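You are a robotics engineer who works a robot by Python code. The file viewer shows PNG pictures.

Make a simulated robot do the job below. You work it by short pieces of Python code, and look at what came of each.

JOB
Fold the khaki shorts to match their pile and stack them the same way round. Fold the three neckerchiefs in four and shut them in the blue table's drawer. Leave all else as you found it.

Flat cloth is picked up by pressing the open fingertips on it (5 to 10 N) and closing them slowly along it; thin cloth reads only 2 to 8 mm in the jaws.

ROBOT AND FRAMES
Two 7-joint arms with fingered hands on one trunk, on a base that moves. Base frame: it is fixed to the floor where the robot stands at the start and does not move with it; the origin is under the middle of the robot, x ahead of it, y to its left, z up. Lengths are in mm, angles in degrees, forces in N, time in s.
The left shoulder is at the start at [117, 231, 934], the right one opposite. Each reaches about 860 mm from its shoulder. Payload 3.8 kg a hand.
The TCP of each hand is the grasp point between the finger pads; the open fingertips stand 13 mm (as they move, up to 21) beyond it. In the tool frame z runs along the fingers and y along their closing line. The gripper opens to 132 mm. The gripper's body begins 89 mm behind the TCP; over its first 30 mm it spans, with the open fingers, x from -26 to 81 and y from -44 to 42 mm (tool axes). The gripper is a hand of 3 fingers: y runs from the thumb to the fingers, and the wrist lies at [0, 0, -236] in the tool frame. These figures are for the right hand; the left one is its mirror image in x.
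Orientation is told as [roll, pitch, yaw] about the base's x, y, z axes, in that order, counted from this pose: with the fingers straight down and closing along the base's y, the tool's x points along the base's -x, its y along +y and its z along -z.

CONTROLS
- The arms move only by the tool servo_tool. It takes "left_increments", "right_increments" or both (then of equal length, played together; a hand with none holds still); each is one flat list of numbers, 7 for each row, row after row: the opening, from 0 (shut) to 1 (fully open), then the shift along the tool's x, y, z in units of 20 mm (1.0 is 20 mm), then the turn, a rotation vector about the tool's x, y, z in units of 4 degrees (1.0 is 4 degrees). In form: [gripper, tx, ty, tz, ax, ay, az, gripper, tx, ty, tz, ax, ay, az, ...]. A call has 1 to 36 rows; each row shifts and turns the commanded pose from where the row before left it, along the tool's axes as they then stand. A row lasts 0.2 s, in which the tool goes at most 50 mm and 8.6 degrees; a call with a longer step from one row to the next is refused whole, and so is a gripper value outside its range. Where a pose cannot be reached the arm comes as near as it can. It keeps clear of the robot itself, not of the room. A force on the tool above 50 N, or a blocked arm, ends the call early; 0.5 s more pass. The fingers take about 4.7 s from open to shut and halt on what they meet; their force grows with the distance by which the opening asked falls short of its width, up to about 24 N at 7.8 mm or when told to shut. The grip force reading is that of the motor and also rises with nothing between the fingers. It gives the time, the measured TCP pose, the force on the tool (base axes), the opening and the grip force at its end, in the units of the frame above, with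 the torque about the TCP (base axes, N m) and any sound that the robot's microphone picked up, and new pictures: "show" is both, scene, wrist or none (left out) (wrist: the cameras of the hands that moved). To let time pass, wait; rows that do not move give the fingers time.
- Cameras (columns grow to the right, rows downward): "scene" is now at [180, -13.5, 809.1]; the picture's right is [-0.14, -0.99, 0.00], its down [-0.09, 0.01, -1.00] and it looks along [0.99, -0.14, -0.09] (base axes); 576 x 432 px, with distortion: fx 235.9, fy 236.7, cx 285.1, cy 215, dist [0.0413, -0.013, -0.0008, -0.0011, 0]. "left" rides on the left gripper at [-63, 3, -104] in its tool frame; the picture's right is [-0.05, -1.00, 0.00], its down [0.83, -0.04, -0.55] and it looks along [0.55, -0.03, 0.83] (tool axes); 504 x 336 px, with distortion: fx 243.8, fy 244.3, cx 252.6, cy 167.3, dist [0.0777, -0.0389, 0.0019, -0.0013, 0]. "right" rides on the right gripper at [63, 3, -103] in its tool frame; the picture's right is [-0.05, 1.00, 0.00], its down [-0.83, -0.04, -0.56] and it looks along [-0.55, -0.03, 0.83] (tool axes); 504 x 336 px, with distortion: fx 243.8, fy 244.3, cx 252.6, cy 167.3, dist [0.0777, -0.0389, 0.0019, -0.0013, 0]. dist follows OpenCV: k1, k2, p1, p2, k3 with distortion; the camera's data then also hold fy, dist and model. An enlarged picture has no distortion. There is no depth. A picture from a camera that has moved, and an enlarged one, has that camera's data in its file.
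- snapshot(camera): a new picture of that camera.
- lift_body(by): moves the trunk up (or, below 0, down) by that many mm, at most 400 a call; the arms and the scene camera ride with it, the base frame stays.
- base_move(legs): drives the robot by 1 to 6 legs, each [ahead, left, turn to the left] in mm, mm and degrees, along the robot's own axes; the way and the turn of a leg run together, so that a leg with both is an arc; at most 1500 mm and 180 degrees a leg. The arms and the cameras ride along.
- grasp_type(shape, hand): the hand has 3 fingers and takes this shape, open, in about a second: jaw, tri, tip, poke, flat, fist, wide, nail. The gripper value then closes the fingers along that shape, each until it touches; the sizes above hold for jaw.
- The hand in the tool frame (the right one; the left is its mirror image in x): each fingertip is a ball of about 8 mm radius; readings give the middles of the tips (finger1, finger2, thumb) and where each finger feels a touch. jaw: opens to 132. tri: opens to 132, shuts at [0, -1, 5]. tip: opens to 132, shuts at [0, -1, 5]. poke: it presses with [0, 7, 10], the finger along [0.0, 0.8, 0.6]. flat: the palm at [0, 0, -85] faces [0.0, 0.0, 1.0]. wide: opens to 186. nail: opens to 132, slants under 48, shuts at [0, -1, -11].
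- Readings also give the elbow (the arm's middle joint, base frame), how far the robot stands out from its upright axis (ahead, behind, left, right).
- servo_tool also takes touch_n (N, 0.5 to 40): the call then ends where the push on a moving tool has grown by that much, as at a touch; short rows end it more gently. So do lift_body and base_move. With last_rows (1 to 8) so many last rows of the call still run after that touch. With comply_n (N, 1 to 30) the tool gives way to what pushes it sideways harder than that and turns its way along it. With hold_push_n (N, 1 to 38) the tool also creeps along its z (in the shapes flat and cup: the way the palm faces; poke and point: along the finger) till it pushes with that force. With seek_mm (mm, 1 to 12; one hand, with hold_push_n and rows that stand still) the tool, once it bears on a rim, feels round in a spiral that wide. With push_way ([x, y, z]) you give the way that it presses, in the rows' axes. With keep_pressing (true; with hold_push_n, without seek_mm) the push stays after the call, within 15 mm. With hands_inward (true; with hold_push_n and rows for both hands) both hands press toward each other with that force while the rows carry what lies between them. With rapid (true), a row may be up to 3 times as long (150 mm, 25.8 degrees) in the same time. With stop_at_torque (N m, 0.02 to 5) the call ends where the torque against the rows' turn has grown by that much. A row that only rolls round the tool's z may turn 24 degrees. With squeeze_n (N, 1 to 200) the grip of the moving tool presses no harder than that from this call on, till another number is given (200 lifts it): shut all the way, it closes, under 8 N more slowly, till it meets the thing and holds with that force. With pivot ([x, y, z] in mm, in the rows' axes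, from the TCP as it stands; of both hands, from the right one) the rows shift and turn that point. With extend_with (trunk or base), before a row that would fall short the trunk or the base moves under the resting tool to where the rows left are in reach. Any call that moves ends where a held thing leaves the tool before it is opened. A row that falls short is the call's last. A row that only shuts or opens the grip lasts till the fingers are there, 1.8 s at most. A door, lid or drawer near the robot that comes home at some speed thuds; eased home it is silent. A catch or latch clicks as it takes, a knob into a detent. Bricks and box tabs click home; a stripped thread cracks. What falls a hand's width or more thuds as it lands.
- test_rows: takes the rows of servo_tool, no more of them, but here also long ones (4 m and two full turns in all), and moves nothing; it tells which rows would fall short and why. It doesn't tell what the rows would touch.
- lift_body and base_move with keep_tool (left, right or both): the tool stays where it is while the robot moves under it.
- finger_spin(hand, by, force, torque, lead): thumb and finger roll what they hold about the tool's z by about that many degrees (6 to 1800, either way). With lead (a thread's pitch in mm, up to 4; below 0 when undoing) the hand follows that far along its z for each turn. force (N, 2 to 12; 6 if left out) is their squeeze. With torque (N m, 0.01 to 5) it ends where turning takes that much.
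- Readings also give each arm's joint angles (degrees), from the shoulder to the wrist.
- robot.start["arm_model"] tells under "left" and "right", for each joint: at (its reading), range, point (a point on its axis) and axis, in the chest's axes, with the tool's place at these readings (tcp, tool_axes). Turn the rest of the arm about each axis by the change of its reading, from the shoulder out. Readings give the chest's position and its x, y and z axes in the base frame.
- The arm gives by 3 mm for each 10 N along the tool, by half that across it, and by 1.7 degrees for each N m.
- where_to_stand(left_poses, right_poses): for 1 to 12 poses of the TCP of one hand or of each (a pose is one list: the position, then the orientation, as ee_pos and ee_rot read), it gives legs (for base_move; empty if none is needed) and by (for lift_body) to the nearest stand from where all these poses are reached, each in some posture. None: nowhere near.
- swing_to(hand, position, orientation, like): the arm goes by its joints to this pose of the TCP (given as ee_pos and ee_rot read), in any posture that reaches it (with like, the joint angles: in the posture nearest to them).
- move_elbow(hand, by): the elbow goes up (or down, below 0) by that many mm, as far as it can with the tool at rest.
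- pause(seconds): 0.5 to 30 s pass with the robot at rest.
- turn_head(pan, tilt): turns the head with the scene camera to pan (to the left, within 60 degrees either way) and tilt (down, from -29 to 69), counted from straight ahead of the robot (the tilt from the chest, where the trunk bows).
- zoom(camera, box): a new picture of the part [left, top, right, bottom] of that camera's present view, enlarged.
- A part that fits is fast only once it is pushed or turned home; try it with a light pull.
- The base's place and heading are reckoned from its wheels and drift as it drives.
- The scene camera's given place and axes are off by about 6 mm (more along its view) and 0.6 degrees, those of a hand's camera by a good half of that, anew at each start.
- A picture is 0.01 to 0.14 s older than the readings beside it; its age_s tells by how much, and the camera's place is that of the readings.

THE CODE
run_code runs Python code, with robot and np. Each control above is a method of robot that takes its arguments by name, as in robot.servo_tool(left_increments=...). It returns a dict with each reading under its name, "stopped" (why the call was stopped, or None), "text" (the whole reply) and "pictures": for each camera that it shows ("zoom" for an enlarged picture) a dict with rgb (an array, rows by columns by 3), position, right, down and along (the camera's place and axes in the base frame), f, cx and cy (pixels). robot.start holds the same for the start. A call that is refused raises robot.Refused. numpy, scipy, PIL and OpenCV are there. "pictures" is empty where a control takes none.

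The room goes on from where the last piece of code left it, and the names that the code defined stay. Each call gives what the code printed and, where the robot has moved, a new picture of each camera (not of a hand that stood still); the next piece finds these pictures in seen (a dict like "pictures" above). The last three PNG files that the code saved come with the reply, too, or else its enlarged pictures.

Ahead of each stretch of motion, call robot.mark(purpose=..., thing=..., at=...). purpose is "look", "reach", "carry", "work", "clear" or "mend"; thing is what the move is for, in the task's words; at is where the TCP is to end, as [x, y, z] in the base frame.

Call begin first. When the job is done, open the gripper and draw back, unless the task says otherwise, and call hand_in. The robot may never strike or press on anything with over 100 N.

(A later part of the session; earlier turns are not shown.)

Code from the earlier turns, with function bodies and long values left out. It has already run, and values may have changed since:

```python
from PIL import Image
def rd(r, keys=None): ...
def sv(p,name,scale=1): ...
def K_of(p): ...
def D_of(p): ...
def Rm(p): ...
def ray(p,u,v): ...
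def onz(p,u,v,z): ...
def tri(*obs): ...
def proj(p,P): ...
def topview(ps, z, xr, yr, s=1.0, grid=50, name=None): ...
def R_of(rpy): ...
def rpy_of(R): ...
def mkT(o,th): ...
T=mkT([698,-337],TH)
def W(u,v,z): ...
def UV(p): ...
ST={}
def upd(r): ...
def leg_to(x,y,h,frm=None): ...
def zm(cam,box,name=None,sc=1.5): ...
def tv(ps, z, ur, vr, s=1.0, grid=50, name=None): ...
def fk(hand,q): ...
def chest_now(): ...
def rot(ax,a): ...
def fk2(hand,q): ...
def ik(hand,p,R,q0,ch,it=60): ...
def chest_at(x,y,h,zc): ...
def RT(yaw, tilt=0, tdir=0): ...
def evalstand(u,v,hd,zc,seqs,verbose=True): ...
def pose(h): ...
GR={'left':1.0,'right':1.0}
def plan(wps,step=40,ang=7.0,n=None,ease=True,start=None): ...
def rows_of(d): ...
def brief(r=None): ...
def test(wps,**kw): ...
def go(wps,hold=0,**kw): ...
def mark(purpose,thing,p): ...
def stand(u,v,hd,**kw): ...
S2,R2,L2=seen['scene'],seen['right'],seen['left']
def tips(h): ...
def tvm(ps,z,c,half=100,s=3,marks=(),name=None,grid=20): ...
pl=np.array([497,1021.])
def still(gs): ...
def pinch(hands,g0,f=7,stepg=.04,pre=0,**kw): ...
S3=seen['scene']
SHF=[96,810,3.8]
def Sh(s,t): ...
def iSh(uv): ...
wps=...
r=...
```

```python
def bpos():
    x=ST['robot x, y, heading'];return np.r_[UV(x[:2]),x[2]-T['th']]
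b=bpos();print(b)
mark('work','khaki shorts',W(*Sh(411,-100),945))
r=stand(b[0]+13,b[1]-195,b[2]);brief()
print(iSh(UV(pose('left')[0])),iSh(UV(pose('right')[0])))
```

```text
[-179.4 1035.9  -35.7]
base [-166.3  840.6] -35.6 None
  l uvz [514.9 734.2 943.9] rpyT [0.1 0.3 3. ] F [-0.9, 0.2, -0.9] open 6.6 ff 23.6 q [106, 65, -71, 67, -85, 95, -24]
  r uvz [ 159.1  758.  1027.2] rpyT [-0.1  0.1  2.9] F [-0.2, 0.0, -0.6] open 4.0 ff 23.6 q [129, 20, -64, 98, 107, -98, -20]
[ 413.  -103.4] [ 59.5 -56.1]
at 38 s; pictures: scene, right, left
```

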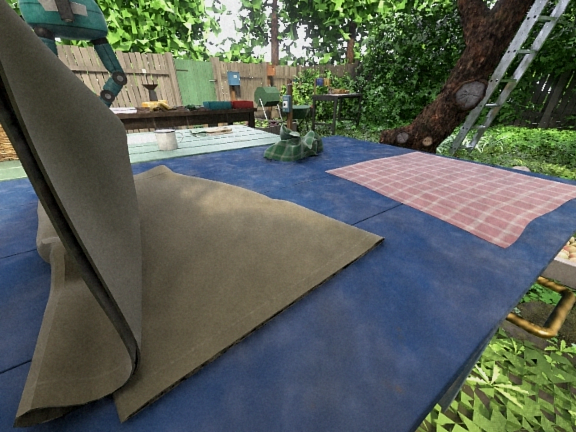

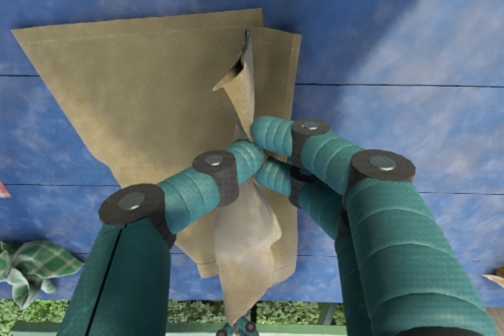

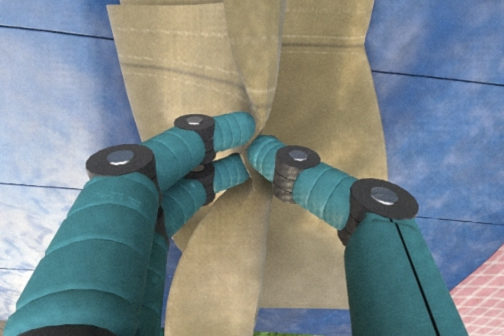

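```python
tv([seen['right']],805,(0,700),(400,1000),s=1.1,name='_a.png');tv([seen['left']],805,(0,700),(400,1000),s=1.1,name='_b.png')
def join(names,out,ax=1):
    import os
    ims=[np.array(Image.open(n).convert('RGB')) for n in names]
    for n in names: os.remove(n)
    sv(np.concatenate(ims,ax),out)
join(['_a.png','_b.png'],'t.png')
print(UV(tri((seen['right'],11,31),(seen['scene'],383,239))[0]),UV(tri((seen['right'],261,9),(seen['scene'],122,422))[0]))
```

```text
[125.6 474.6 794.9] [103.3 765.3 788.9]
at 38 s; pictures: t.png
```

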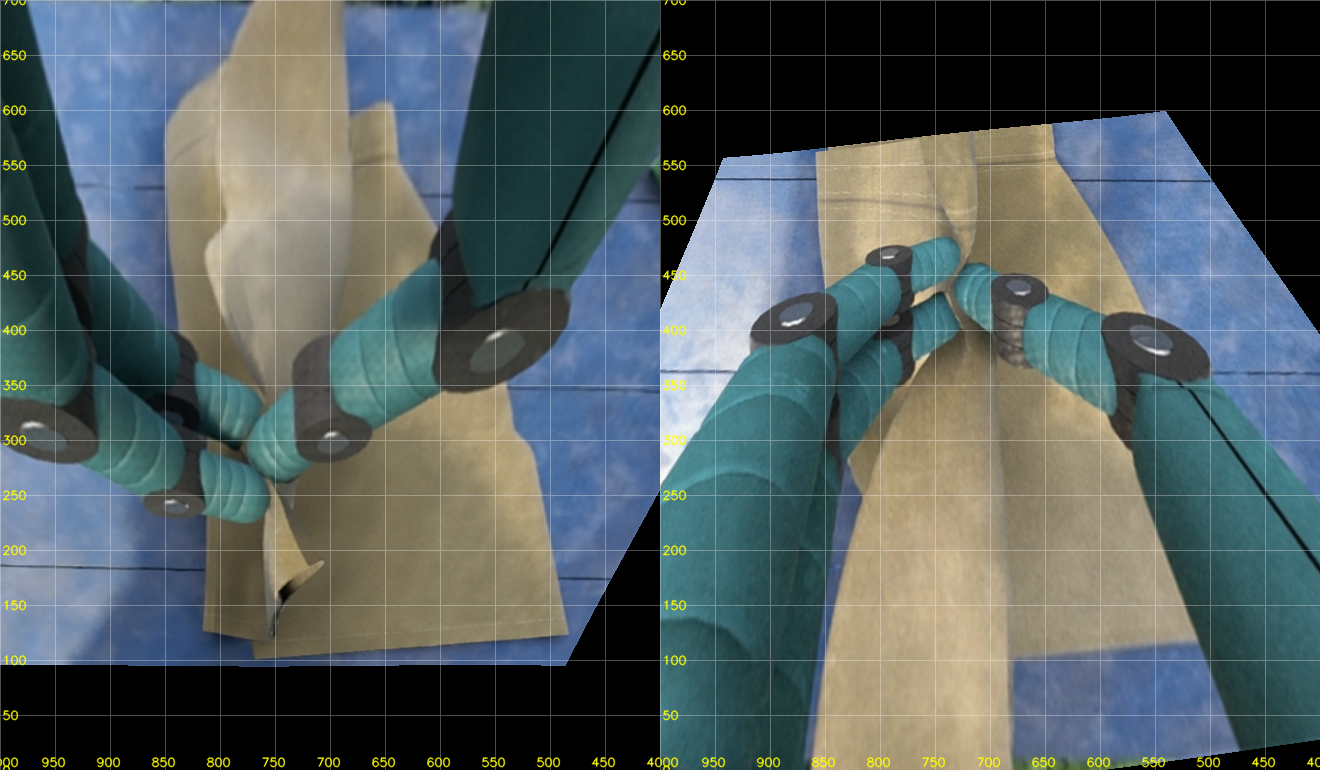

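```python
wps=dict(left=[(W(*Sh(413,-140),908),RT(3,3,0),0),(W(*Sh(414,-175),865),RT(3,5,0),0),(W(*Sh(414,-190),832),RT(3,6,0),0)],
         right=[(W(*Sh(57,-175),980),RT(3),0),(W(*Sh(55,-262),895),RT(3),0),(W(*Sh(54,-297),832),RT(3),0)])
r=test(wps,step=25)
if 'every row' in r['text']:
    mark('work','khaki shorts',wps['left'][-1][0]); r=go(wps,step=25)
```

```text
14 rows: every row is in reach
left fingertips at the last pose, as now bent (base frame): [[1381.0, 160.0, 831.0], [1358.0, 166.0, 827.0], [1367.0, 151.0, 831.0]]
right fingertips at the last pose, as now bent (base frame): [[983.0, 129.0, 828.0], [1007.0, 125.0, 828.0], [993.0, 116.0, 831.0]]
t 42.1 stopped None
  l uvz [521.2 647.8 832.5] rpyT [-0.2 -6.1  3.1] F [-0.6, 0.6, -0.5] open 6.6 ff 23.7 q [101, 48, -75, 56, -95, 82, -21]
  r uvz [169.  516.7 832.5] rpyT [-0.2  0.   3. ] F [0.4, 0.5, -0.4] open 4.0 ff 23.8 q [99, 48, -73, 106, 85, -87, -49]
   left joints allow a turn about the tool's z of [150.0, -190.0]
   right joints allow a turn about the tool's z of [220.0, -120.0]
at 42 s; pictures: scene, right, left
```

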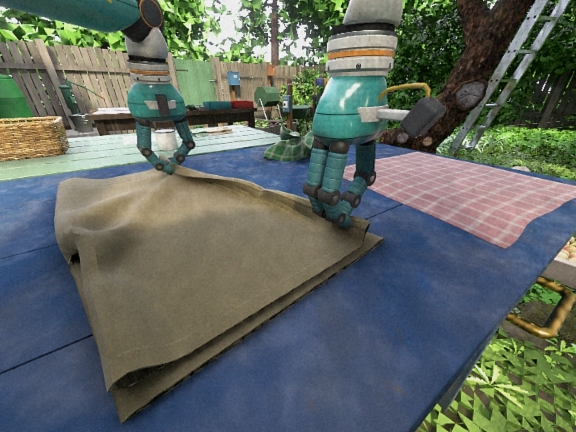

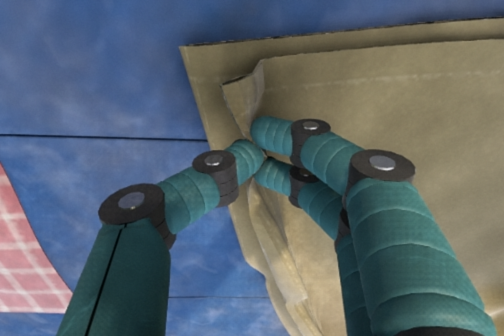

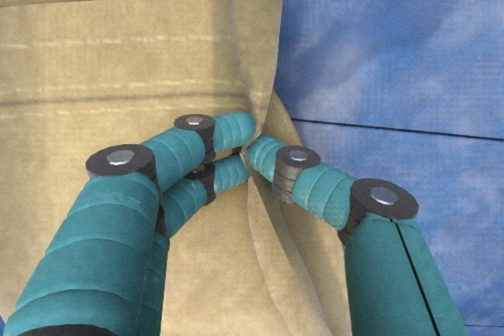

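```python
mark('clear','khaki shorts',W(*Sh(380,-150),990))
r=go(dict(left=[(W(*Sh(413,-192),830),RT(3,6,0),0)],right=[(W(*Sh(49,-301),830),RT(3),0)]),n=1)
r=upd(robot.servo_tool(left_increments=still([.2]),right_increments=still([.2])));GR.update(left=.2,right=.2)
wps=dict(left=[(W(*Sh(413,-196),860),RT(3,6,0),.36),(W(*Sh(390,-170),930),RT(12,3,0),.5),(W(*Sh(330,-120),1000),RT(28),.5)],
         right=[(W(*Sh(49,-305),860),RT(3),.36),(W(*Sh(55,-315),930),RT(12),.5),(W(*Sh(70,-340),1000),RT(28),.5)])
r=go(wps,step=30)
```

```text
t 42.9 stopped None
  l uvz [521.1 645.2 829.8] rpyT [-0.2 -6.1  3.1] F [-0.5, 0.6, -0.4] open 6.6 ff 23.6 q [101, 48, -75, 55, -95, 82, -21]
  r uvz [164.4 513.2 830. ] rpyT [-0.2  0.   3.1] F [0.8, 0.5, -0.1] open 4.0 ff 23.8 q [99, 48, -73, 107, 84, -87, -49]
   left joints allow a turn about the tool's z of [150.0, -190.0]
   right joints allow a turn about the tool's z of [220.0, -120.0]
t 46.5 stopped None
  l uvz [ 434.   714.1 1000.1] rpyT [-0.1  0.3 27.9] F [-0.2, 0.3, 0.1] open 65.9 ff 0.0 q [110, 68, -67, 84, -81, 101, 17]
  r uvz [ 188.2  474.8 1000.3] rpyT [ 0.5 -0.3 28.3] F [-0.2, 0.2, -0.1] open 65.4 ff 0.0 q [114, 52, -64, 95, 100, -101, -84]
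   left joints allow a turn about the tool's z of [190.0, -150.0]
   right joints allow a turn about the tool's z of [260.0, -90.0]
at 46 s; pictures: scene, right, left
```

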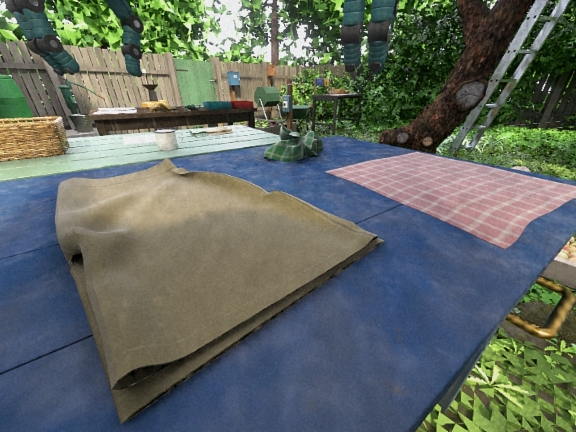

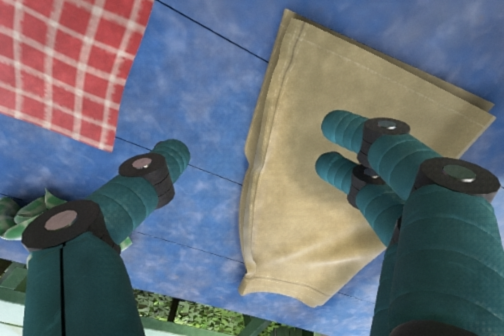

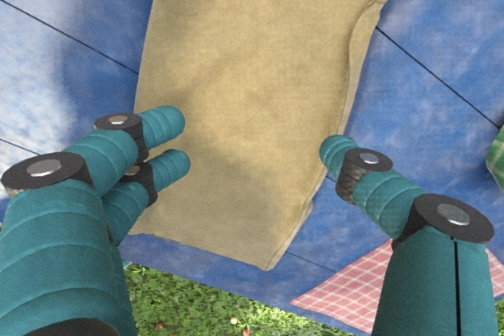

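```python
R4,L4,S4=seen['right'],seen['left'],seen['scene']
zr=zm('right',[200,0,504,330]);zl=zm('left',[90,0,420,300])
tv([R4,zr],812,(50,650),(420,920),s=1.3,name='_a.png');tv([L4,zl],812,(50,650),(420,920),s=1.3,name='_b.png')
join(['_a.png','_b.png'],'t.png')
_=zm('scene',[40,140,400,430],'a.png',1.7)
```

```text
at 46 s; pictures: t.png, a.png
```

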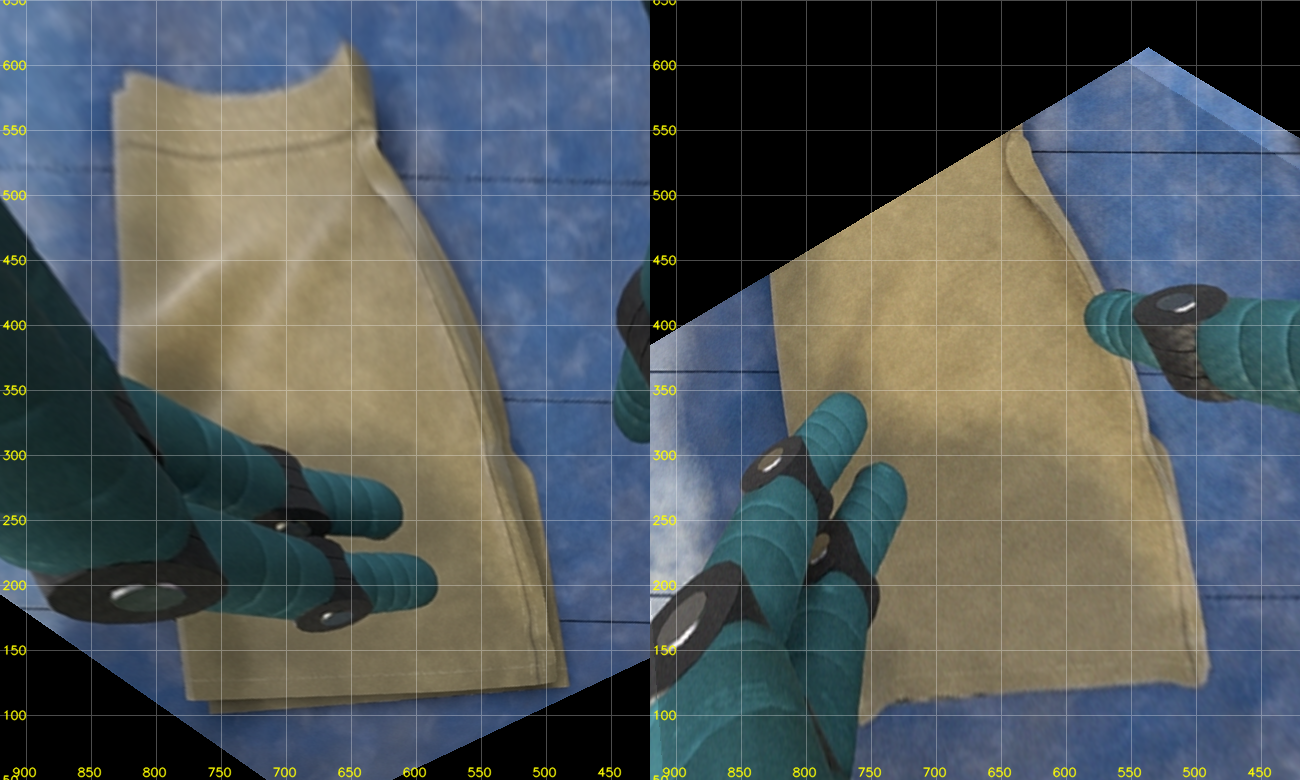

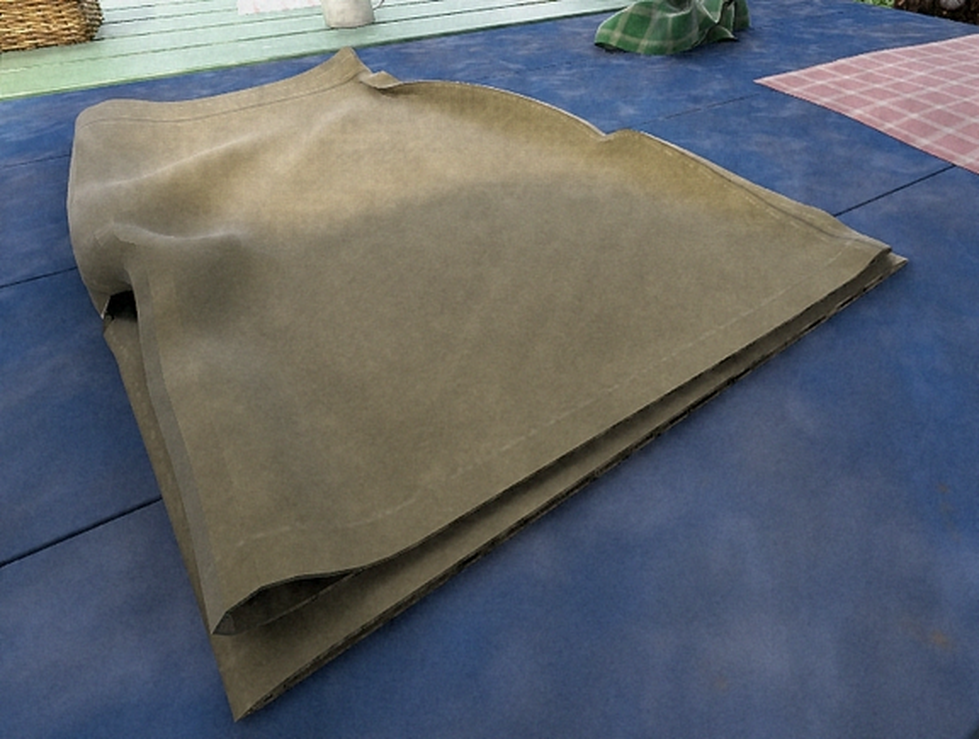

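```python
SHF[:]=[98,800,4.0]
gl=Sh(212,-38);gr=Sh(212,-247);print(gl,gr)
evalstand(-230,660,4,1107,dict(left=[(W(*gl,900),RT(94)),(W(*gl,820),RT(94)),(W(*gl,1110),RT(94,20,4))],right=[(W(*gr,900),RT(94)),(W(*gr,820),RT(94)),(W(*gr,1110),RT(94,20,4))]))
mark('reach','khaki shorts',W(*gl,880))
r=stand(-230,660,4);brief()
```

```text
[312.13432466 776.88093852] [326.71342767 568.39005202]
  l rel [549.  79. 900.] ext 501 err 0.2 0.0 [109.  46. -73.  84. -87.  90.  62.] elb [ 129. 1014. 1132.]
  l rel [549.  79. 820.] ext 504 err 0.1 0.0 [102.  43. -77.  83. -93.  83.  62.] elb [ 130. 1012. 1091.]
  l rel [ 549.   79. 1110.] ext 474 err 0.0 0.0 [127.  53. -67.  92. -88.  99.  68.] elb [ 100. 1024. 1239.]
  r rel [ 549. -130.  900.] ext 488 err 0.0 0.0 [ 104.   52.  -68.   88.   91.  -93. -121.] elb [ 164.  318. 1120.]
  r rel [ 549. -130.  820.] ext 491 err 0.1 0.0 [  97.   50.  -71.   87.   85.  -86. -122.] elb [ 162.  320. 1080.]
  r rel [ 549. -130. 1110.] ext 460 err 0.0 0.0 [ 122.   59.  -60.   96.   91. -102. -116.] elb [ 140.  306. 1221.]
base [-231.7  657. ] 5.1 None
  l uvz [306.4 952.3 999.9] rpyT [-0.   0.3 68.2] F [-0.2, -0.1, -0.3] open 65.9 ff 0.0 q [110, 67, -67, 84, -81, 101, 17]
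  r uvz [ 274.9  610.9 1000. ] rpyT [ 0.5 -0.3 68.6] F [-0.6, -0.5, 0.1] open 65.4 ff 0.1 q [114, 52, -64, 95, 100, -101, -84]
at 49 s; pictures: scene, right, left
```

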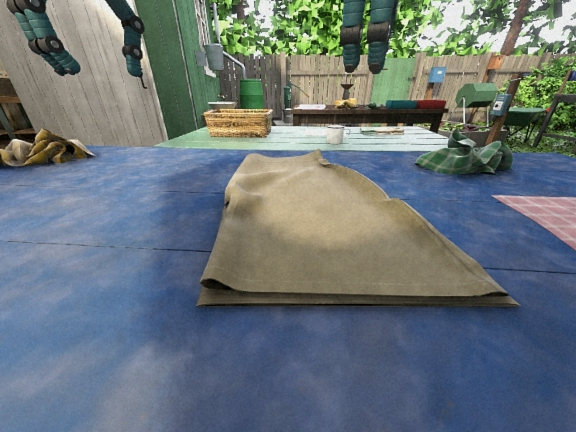

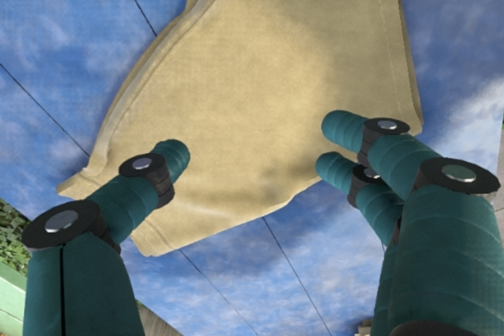

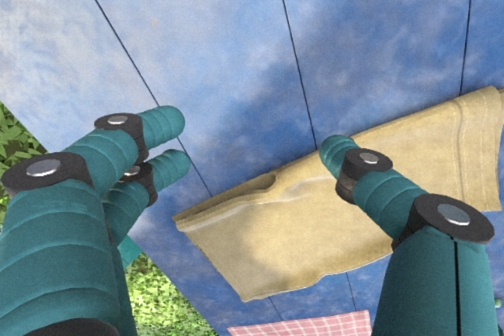

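```python
R5,L5,S5=seen['right'],seen['left'],seen['scene']
tv([R5],812,(50,650),(460,900),s=1.1,name='_a.png');tv([L5],812,(50,650),(460,900),s=1.1,name='_b.png');tv([S5],806,(50,650),(460,900),s=1.1,name='_c.png')
join(['_a.png','_b.png','_c.png'],'t.png')
def T3(*obs):
    x,e=tri(*obs);return UV(x),e
print('hem inner top',T3((S5,200,283),(L5,172,217),(R5,423,127)))
print('hem outer',T3((S5,520,305),(L5,243,302)))
print('waist crease',T3((S5,247,154),(L5,497,87),(R5,145,256)))
print('waist outer',T3((S5,319,150),(R5,56,194)))
print('crotch',T3((S5,226,203),(L5,276,175)))
```

```text
hem inner top (array([107.5, 766.8, 812.4]), [8.3, 7.4, 3.0])
hem outer (array([124.8, 486.2, 805.2]), [3.4, 3.4])
waist crease (array([581.5, 830.2, 808.9]), [4.9, 11.4, 6.9])
waist outer (array([586.3, 643.2, 829. ]), [5.2, 5.2])
crotch (array([292.5, 795.9, 805.7]), [1.2, 1.2])
at 49 s; pictures: t.png
```

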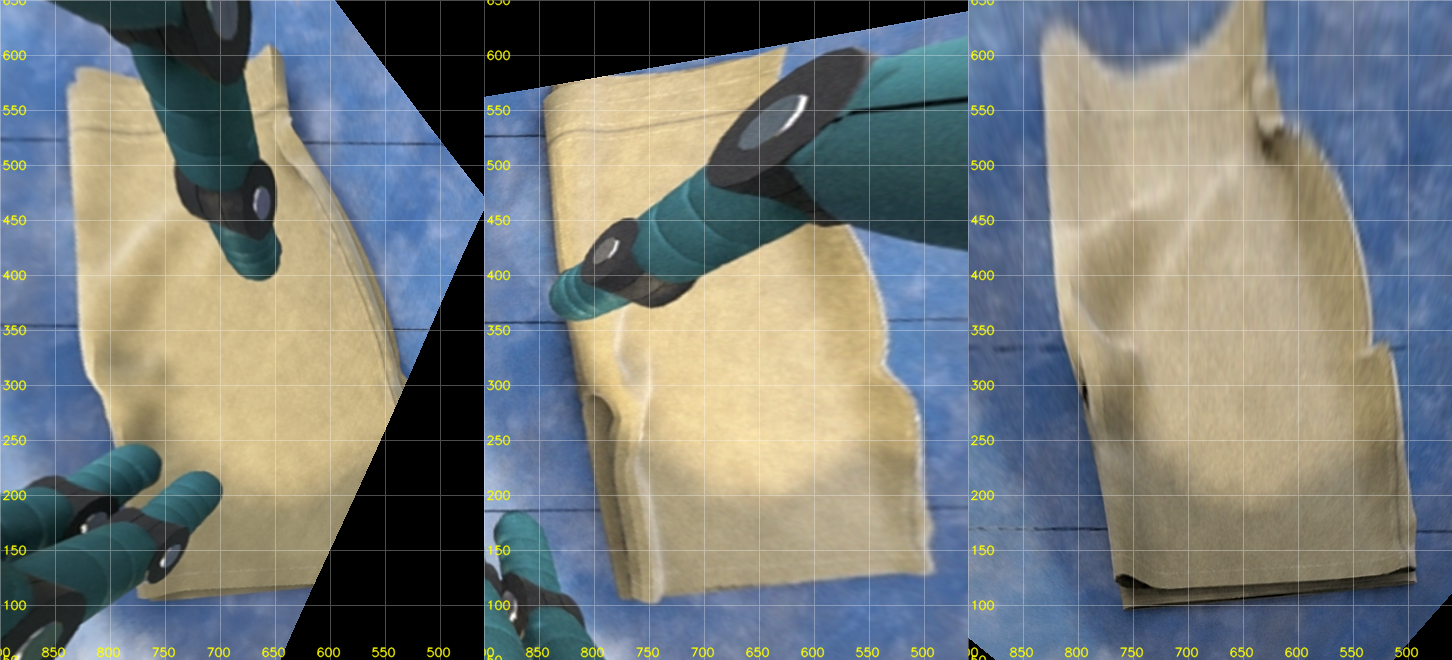

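```python
gl=np.array([319,773.]);gr=np.array([335,570.])
wps=dict(left=[(W(316,810,915),RT(88),.46),(W(*gl,860),RT(94.5),.46),(W(*gl,832),RT(94.5),.46)],right=[(W(325,578,915),RT(88),.46),(W(*gr,860),RT(94.5),.46),(W(*gr,832),RT(94.5),.46)])
r=test(wps,step=30)
if 'every row' in r['text']:
    mark('reach','khaki shorts',W(*gl,822)); r=go(wps,step=30)
    r=upd(robot.servo_tool(left_increments=still([.46]*8),right_increments=still([.46]*8),hold_push_n=9));brief(r);print(ST['left_moment'],ST['right_moment'])
```

```text
10 rows: every row is in reach
left fingertips at the last pose, as now bent (base frame): [[1166.0, 347.0, 826.0], [1162.0, 324.0, 827.0], [1246.0, 321.0, 827.0]]
right fingertips at the last pose, as now bent (base frame): [[1125.0, 124.0, 826.0], [1130.0, 148.0, 826.0], [1209.0, 121.0, 828.0]]
t 52.1 stopped None
  l uvz [319.5 772.4 832.2] rpyT [ 0.1  0.1 94.5] F [-0.5, 0.0, -0.1] open 60.0 ff 0.1 q [103, 41, -75, 80, -92, 86, 61]
  r uvz [335.3 570.5 831.7] rpyT [ 0.1  0.1 94.6] F [-0.4, -0.1, 0.4] open 60.6 ff 0.1 q [98, 50, -71, 86, 86, -87, -122]
   left joints allow a turn about the tool's z of [230.0, -110.0]
   right joints allow a turn about the tool's z of [290.0, -50.0]
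t 53.9 stopped None
  l uvz [320.3 772.2 819.8] rpyT [ 0.3  0.1 94.6] F [1.0, 0.5, 8.7] open 60.2 ff 0.1 q [102, 41, -75, 79, -93, 85, 60]
  r uvz [335.3 570.6 818.2] rpyT [ 0.3  0.1 94.6] F [-0.8, -1.5, 9.8] open 60.8 ff 0.1 q [97, 50, -71, 85, 85, -86, -123]
   left_mean force [0.25, 0.25, 4.58]
   right_mean force [-0.34, -0.6, 4.21]
   left joints allow a turn about the tool's z of [230.0, -110.0]
   right joints allow a turn about the tool's z of [300.0, -50.0]
[0.12, 0.14, -0.02] [0.08, 0.14, 0.02]
at 54 s; pictures: scene, right, left
```

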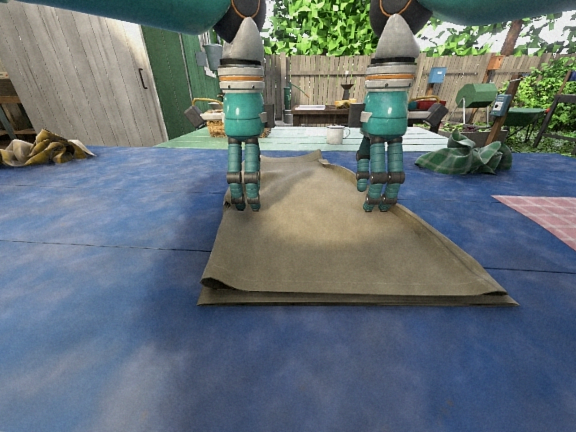

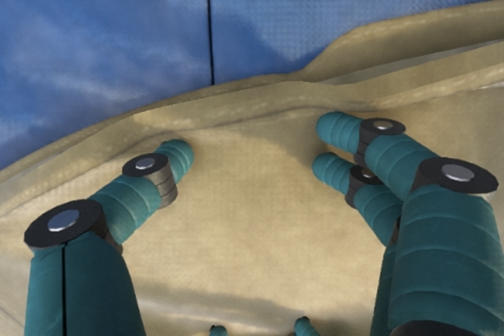

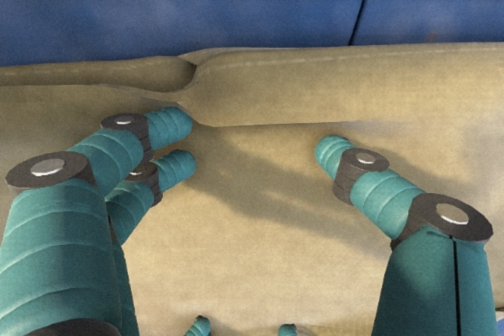

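```python
mark('work','khaki shorts',W(*gl,819))
r=pinch(['left','right'],.46,f=9,stepg=.046)
print(ST['left_fingertips'],ST['right_fingertips'])
_=zm('scene',[180,140,440,320],'a.png',1.7)
```

```text
t 59.3 stopped None
  l uvz [319.5 771.2 817.4] rpyT [-0.1  0.1 94.5] F [0.0, -1.1, 9.7] open 14.7 ff 24.5 q [102, 41, -76, 80, -94, 84, 60]
  r uvz [334.6 570.9 816.6] rpyT [ 0.   0.  94.6] F [-2.0, 0.1, 10.2] open 12.5 ff 24.6 q [97, 50, -71, 86, 85, -86, -123]
   left_mean force [-0.56, -0.07, 8.49]
   right_mean force [-1.07, -0.03, 8.64]
   left joints allow a turn about the tool's z of [230.0, -110.0]
   right joints allow a turn about the tool's z of [300.0, -50.0]
[[-13.0, 11.0, 3.2], [11.8, 10.7, 2.3], [0.0, -11.3, 1.8]] [[11.2, 10.3, 3.3], [-12.2, 10.2, 3.4], [-0.2, -8.4, 0.8]]
at 59 s; pictures: scene, right, left, a.png
```

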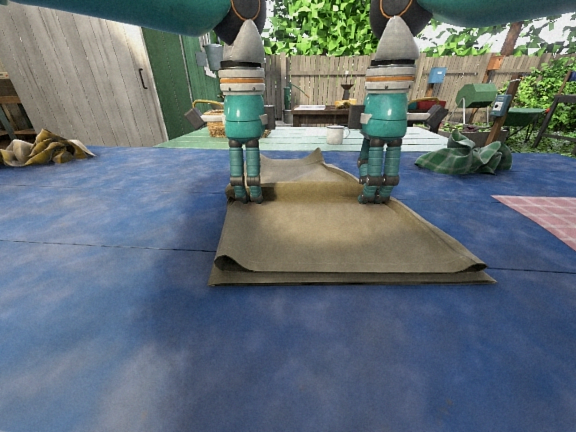

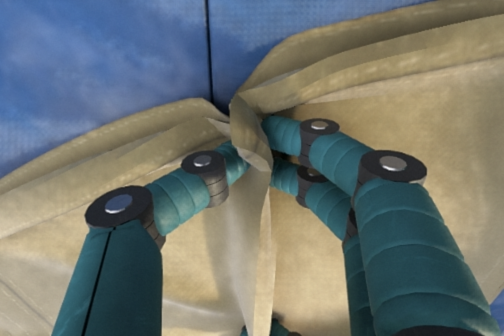

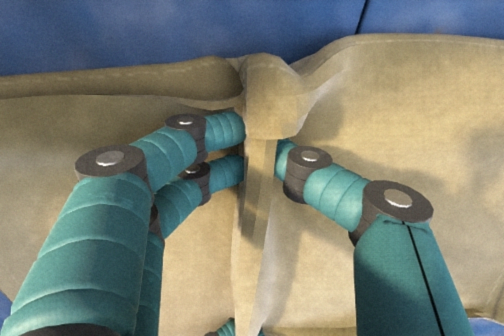

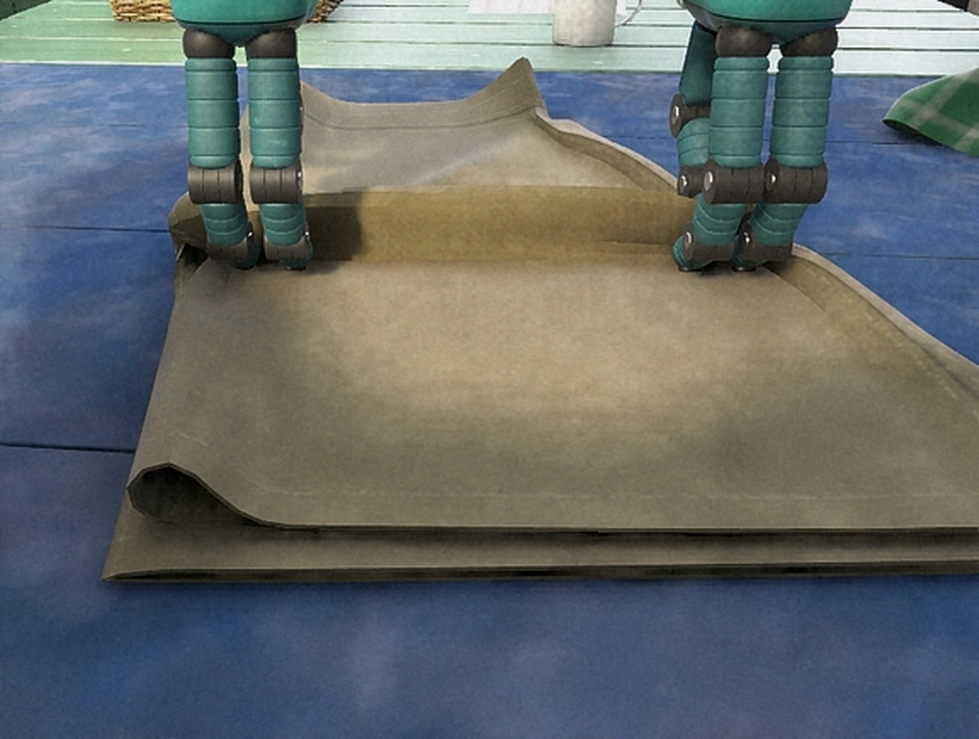

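```python
pL=UV(pose('left')[0]);pR=UV(pose('right')[0])
wps=dict(left=[(W(pL[0],pL[1],860),RT(94.5),0),(W(pL[0],pL[1],990),RT(94.5,6,4.5),0),(W(pL[0],pL[1],1115),RT(94.5,15,4.5),0)],
        right=[(W(pR[0],pR[1],860),RT(94.5),0),(W(pR[0],pR[1],990),RT(94.5,6,4.5),0),(W(pR[0],pR[1],1115),RT(94.5,15,4.5),0)])
r=test(wps,step=22)
if 'every row' in r['text']:
    mark('work','khaki shorts',wps['left'][-1][0]); r=go(wps,step=22)
```

```text
15 rows: every row is in reach
left fingertips at the last pose, as now bent (base frame): [[1198.0, 341.0, 1104.0], [1194.0, 318.0, 1104.0], [1216.0, 326.0, 1110.0]]
right fingertips at the last pose, as now bent (base frame): [[1157.0, 119.0, 1104.0], [1161.0, 142.0, 1104.0], [1176.0, 127.0, 1111.0]]
t 62.8 stopped None
  l uvz [ 320.9  772.5 1108.3] rpyT [-14.5  -0.1  94.6] F [-1.1, -1.1, -1.8] open 11.4 ff 24.1 q [128, 48, -66, 83, -86, 103, 64]
  r uvz [ 334.8  570.8 1108.9] rpyT [-14.9   0.   94.7] F [0.8, 0.6, -1.2] open 10.6 ff 23.4 q [124, 58, -63, 89, 94, -104, -119]
   left joints allow a turn about the tool's z of [230.0, -110.0]
   right joints allow a turn about the tool's z of [290.0, -50.0]
at 63 s; pictures: scene, right, left
```

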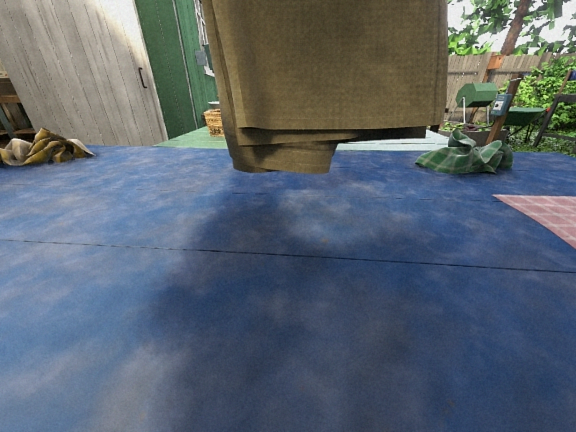

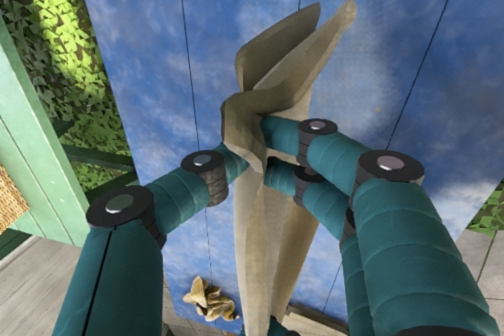

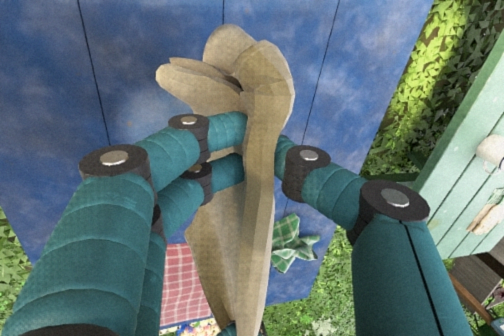

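```python
def RB(x,y,z):
    bx,by,h=ST['robot x, y, heading'];return np.array([bx,by,0])+rot([0,0,1],np.radians(h))@np.array([x,y,z])
def iRB(p):
    bx,by,h=ST['robot x, y, heading'];return (rot([0,0,1],-np.radians(h))@(np.asarray(p)-np.array([bx,by,0]))).round(1)
hd=bpos()[2]
wps=dict(left=[(RB(635,101.5,1145),RT(90+hd,22,hd),0)],right=[(RB(635,-101.5,1145),RT(90+hd,22,hd),0)])
PF=[112,1430,-6.0]
def Pl(s,t):
    a=np.radians(PF[2]);return np.array([PF[0]+s*np.cos(a)-t*np.sin(a),PF[1]+s*np.sin(a)+t*np.cos(a)])
print(Pl(-365,0),Pl(270,0))
r=test(wps,step=22)
if 'every row' in r['text']:
    mark('carry','khaki shorts',W(*Pl(270,100),1145)); r=go(wps,step=22)
    r=stand(*Pl(-365,0),-6);brief()
```

```text
[-251.00049181 1468.15288909] [ 380.52091175 1401.77731492]
6 rows: every row is in reach
left fingertips at the last pose, as now bent (base frame): [[1278.0, 364.0, 1140.0], [1275.0, 341.0, 1140.0], [1295.0, 349.0, 1149.0]]
right fingertips at the last pose, as now bent (base frame): [[1242.0, 140.0, 1140.0], [1246.0, 164.0, 1140.0], [1261.0, 149.0, 1148.0]]
t 68.2 stopped None
  l uvz [ 391.2  815.5 1146.7] rpyT [-22.3   0.   95.1] F [0.1, -1.1, -1.0] open 11.4 ff 24.2 q [130, 48, -67, 70, -93, 99, 50]
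  r uvz [ 409.6  612.8 1145.6] rpyT [-21.9  -0.1  94.9] F [1.0, 2.0, -1.5] open 10.2 ff 24.3 q [129, 47, -65, 68, 85, -100, -130]
   left joints allow a turn about the tool's z of [220.0, -120.0]
   right joints allow a turn about the tool's z of [300.0, -40.0]
base [-252.7 1475.8] -6.4 None
  l uvz [ 387.4 1507.5 1146. ] rpyT [-22.3   0.   83.9] F [-0.9, -1.2, -1.8] open 11.4 ff 24.3 q [130, 48, -67, 70, -93, 99, 50]
  r uvz [ 366.4 1305.4 1145.6] rpyT [-21.9  -0.1  83.6] F [1.2, 1.0, -1.3] open 10.2 ff 24.0 q [129, 46, -65, 68, 85, -100, -130]
at 76 s; pictures: scene, right, left
```

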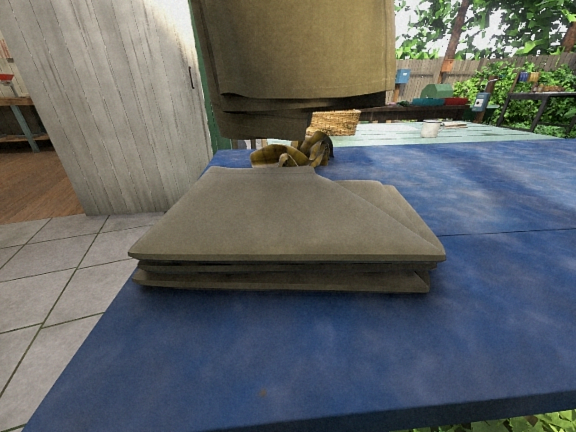

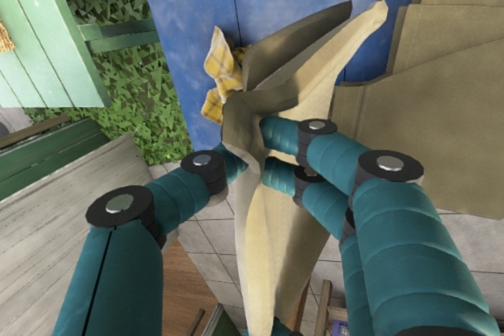

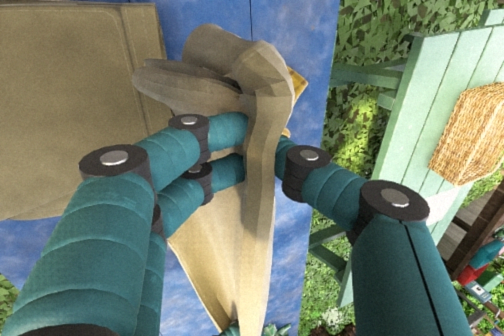

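```python
R6,L6,S6=seen['right'],seen['left'],seen['scene']
brief()
print('waist left corner',T3((S6,212,166),(L6,157,4)))
print('hem corner',T3((S6,379,181),(R6,402,6)))
print('waist right',T3((S6,313,167),(R6,335,86)))
print('bottom',UV(onz(S6,140,289,803)),UV(onz(S6,428,294,803)))
tv([R6],838,(50,500),(1200,1640),s=1.1,name='_a.png');tv([L6],838,(50,500),(1200,1640),s=1.1,name='_b.png');tv([S6],838,(50,500),(1200,1640),s=1.1,name='_c.png')
join(['_a.png','_b.png','_c.png'],'t.png')
_=zm('scene',[110,60,460,310],'a.png',1.7)
```

```text
l uvz [ 387.4 1507.5 1146. ] rpyT [-22.3   0.   83.9] F [-0.9, -1.2, -1.8] open 11.4 ff 24.3 q [130, 48, -67, 70, -93, 99, 50]
  r uvz [ 366.4 1305.4 1145.6] rpyT [-21.9  -0.1  83.6] F [1.2, 1.0, -1.3] open 10.2 ff 24.0 q [129, 46, -65, 68, 85, -100, -130]
waist left corner (array([ 386.8, 1550.1,  835.2]), [10.3, 10.3])
hem corner (array([ 284.1, 1265.8,  833.4]), [3.8, 3.8])
waist right (array([ 359.6, 1355.8,  837.8]), [2.7, 2.7])
bottom [ 113.5 1564.4  803. ] [  79.1 1309.2  803. ]
at 77 s; pictures: t.png, a.png
```

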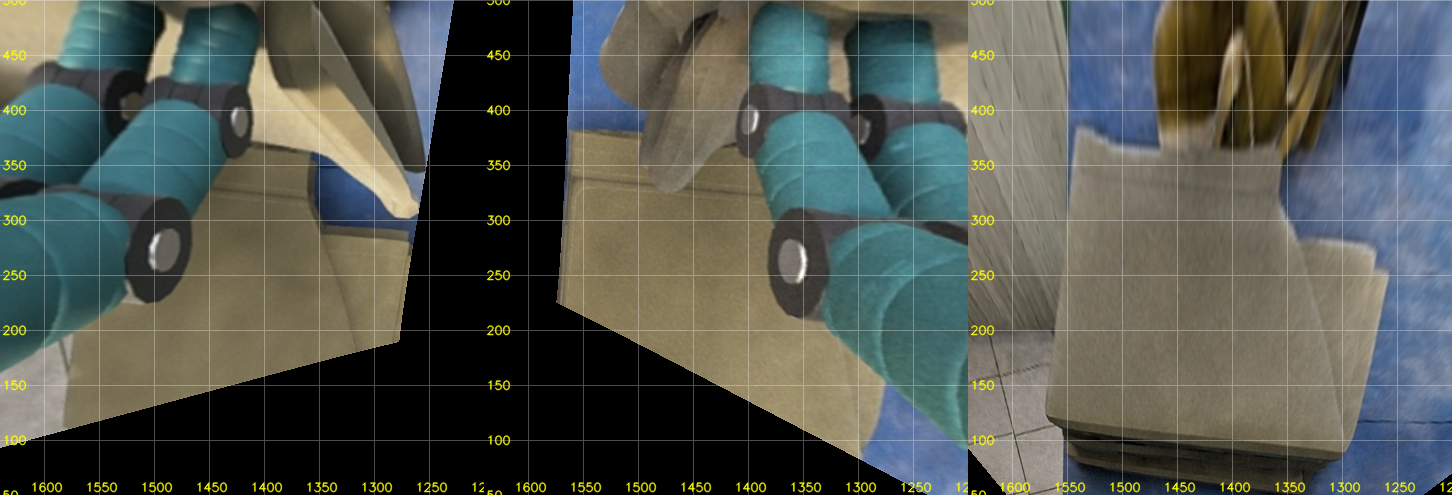

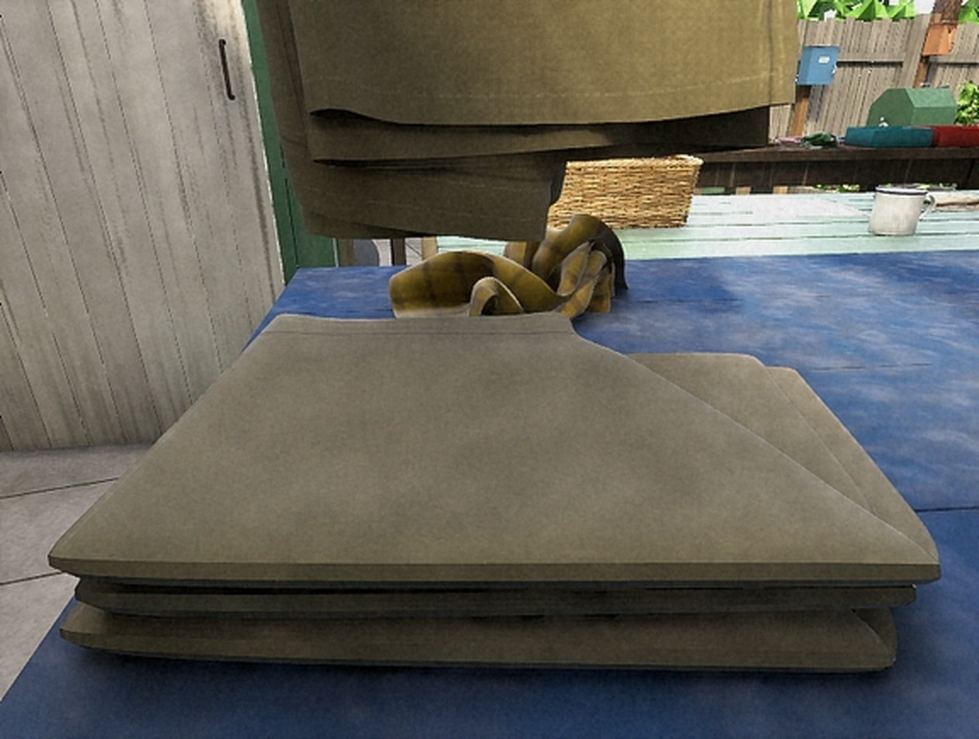

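```python
PF[:]=[108,1438,-6.0]
def two(lst,g=0,half=101.5,t0=-1,F=None,hdg=None):
    F=F or Pl;hdg=PF[2] if hdg is None else hdg
    return dict(left=[(W(*F(s,t0+half),z),RT(90+hdg,tl,hdg),g) for s,z,tl in lst],right=[(W(*F(s,t0-half),z),RT(90+hdg,tl,hdg),g) for s,z,tl in lst])
full=[(276,1115,22),(250,1075,22),(170,985,24),(90,915,27),(15,868,30)]
r=test(two(full),step=20)
if 'every row' in r['text']:
    mark('carry','khaki shorts',W(*Pl(15,100),868)); r=go(two(full[:4]),step=20)
```

```text
21 rows: left hand would fall short: row 20, 21 (row 20: joint 4 at its end (1 is at the shoulder); short by 17.0 mm and 1.0 degrees; the last pose is in reach with the trunk moved by 50.0 mm; with extend_with the robot looks for a place from which the rows are in reach)
right hand would fall short: row 20, 21 (row 20: joint 4, 6 at its end (1 is at the shoulder); short by 9.0 mm and 0.0 degrees; the last pose is in reach with the trunk moved by 50.0 mm; with extend_with the robot looks for a place from which the rows are in reach)
left fingertips at the last pose, as now bent (base frame): [[1217.0, 1128.0, 861.0], [1209.0, 1106.0, 861.0], [1229.0, 1111.0, 872.0]]
right fingertips at the last pose, as now bent (base frame): [[1137.0, 916.0, 861.0], [1146.0, 938.0, 862.0], [1156.0, 921.0, 872.0]]
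at 77 s; pictures: scene
```

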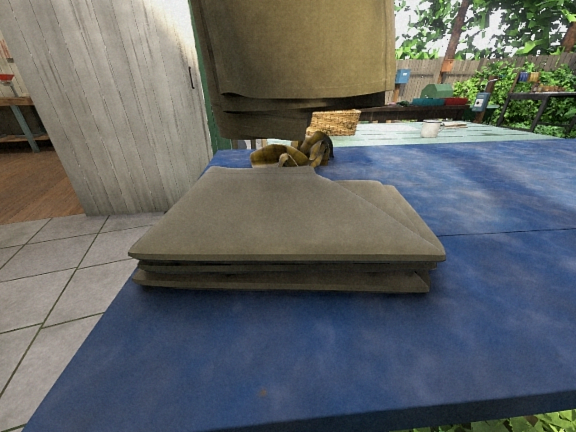

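```python
mark('carry','khaki shorts',W(*Pl(15,100),868))
r=upd(robot.lift_body(by=70,keep_tool='both'));brief(r);print(ST['chest position'])
full=[(276,1115,22),(250,1075,22),(170,985,24),(90,915,26),(15,868,27)]
r=test(two(full+[(-20,885,27),(-25,950,20)]),step=20)
if 'every row' in r['text']:
    r=go(two(full[:4]),step=20)
```

```text
t 79.0 stopped None
  l uvz [ 388.1 1507.5 1143.9] rpyT [-21.8  -0.   84. ] F [0.2, -1.1, -2.2] open 11.4 ff 23.7 q [110, 41, -72, 64, -94, 88, 47]
  r uvz [ 367.4 1305.5 1142.7] rpyT [-21.5  -0.1  83.6] F [0.7, 1.4, -0.8] open 10.2 ff 24.0 q [110, 40, -70, 63, 84, -89, -133]
[818.3, 1156.0, 1177.9]
26 rows: every row is in reach
left fingertips at the last pose, as now bent (base frame): [[1180.0, 1143.0, 944.0], [1171.0, 1121.0, 944.0], [1193.0, 1125.0, 952.0]]
right fingertips at the last pose, as now bent (base frame): [[1098.0, 930.0, 946.0], [1108.0, 952.0, 946.0], [1119.0, 935.0, 953.0]]
t 83.1 stopped None
  l uvz [ 209.4 1528.8  915.7] rpyT [-26.1   0.2  83.9] F [-0.5, -1.4, -0.9] open 11.4 ff 23.5 q [88, 53, -82, 122, -123, 79, 94]
  r uvz [ 187.  1326.6  916.5] rpyT [-26.   0.  84.] F [1.6, 1.7, -0.4] open 10.2 ff 23.8 q [86, 51, -80, 122, 57, -81, -87]
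   left joints allow a turn about the tool's z of [310.0, -110.0]
   right joints allow a turn about the tool's z of [290.0, -130.0]
at 83 s; pictures: scene, right, left
```

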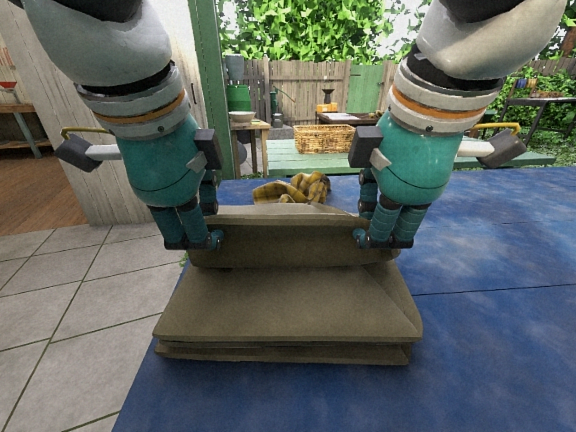

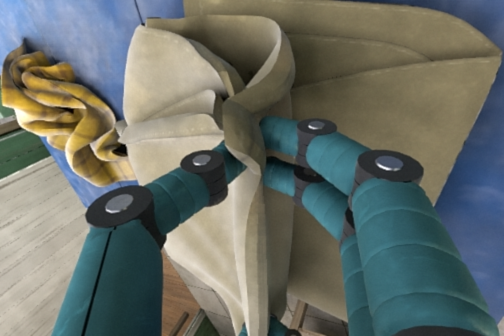

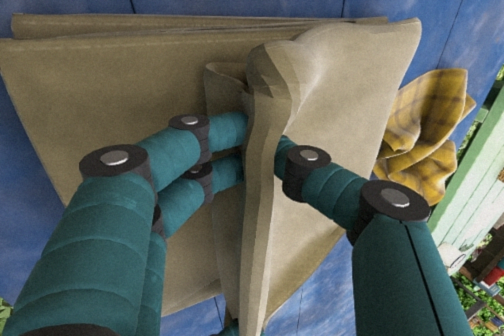

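```python
r=go(two([(45,885,27),(14,868,27)]),step=18)
R7,L7,S7=seen['right'],seen['left'],seen['scene']
```

```text
t 85.9 stopped None
  l uvz [ 133.  1536.6  868.4] rpyT [-27.4   0.   83.9] F [1.1, -1.3, 1.6] open 11.0 ff 23.7 q [82, 50, -88, 135, -136, 86, 108]
  r uvz [ 112.  1335.1  867.7] rpyT [-27.5   0.1  84.1] F [2.2, 1.1, 0.3] open 10.2 ff 23.5 q [80, 48, -87, 134, 44, -87, -73]
   left joints allow a turn about the tool's z of [340.0, -110.0]
   right joints allow a turn about the tool's z of [290.0, -160.0]
at 86 s; pictures: scene, right, left
```

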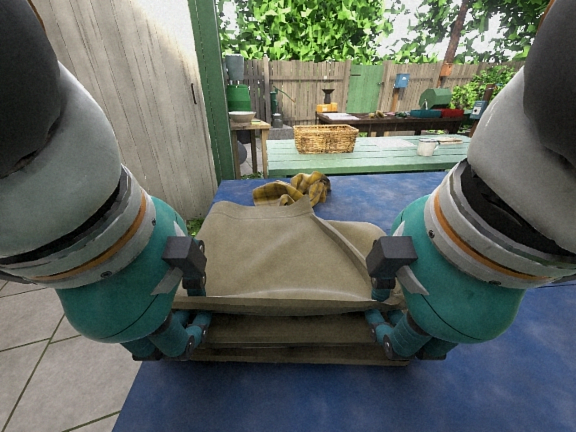

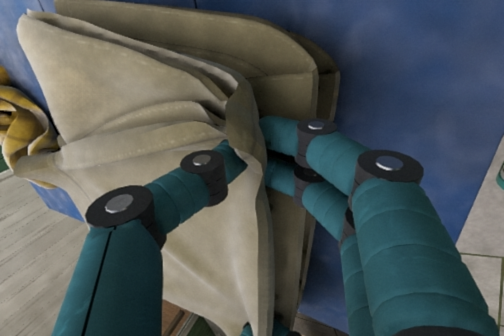

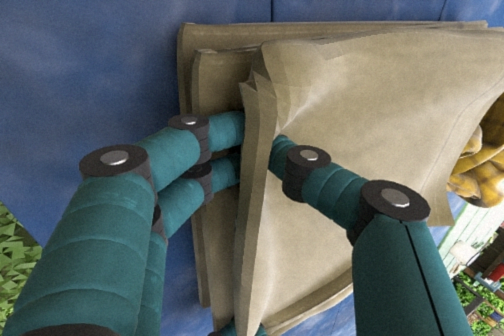

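```python
R7,L7,S7=seen['right'],seen['left'],seen['scene']
tv([R7],845,(50,450),(1200,1640),s=1.2,name='_a.png');tv([L7],845,(50,450),(1200,1640),s=1.2,name='_b.png');tv([S7],845,(50,450),(1200,1640),s=1.2,name='_c.png')
join(['_a.png','_b.png','_c.png'],'t.png')
```

```text
at 86 s; pictures: t.png
```

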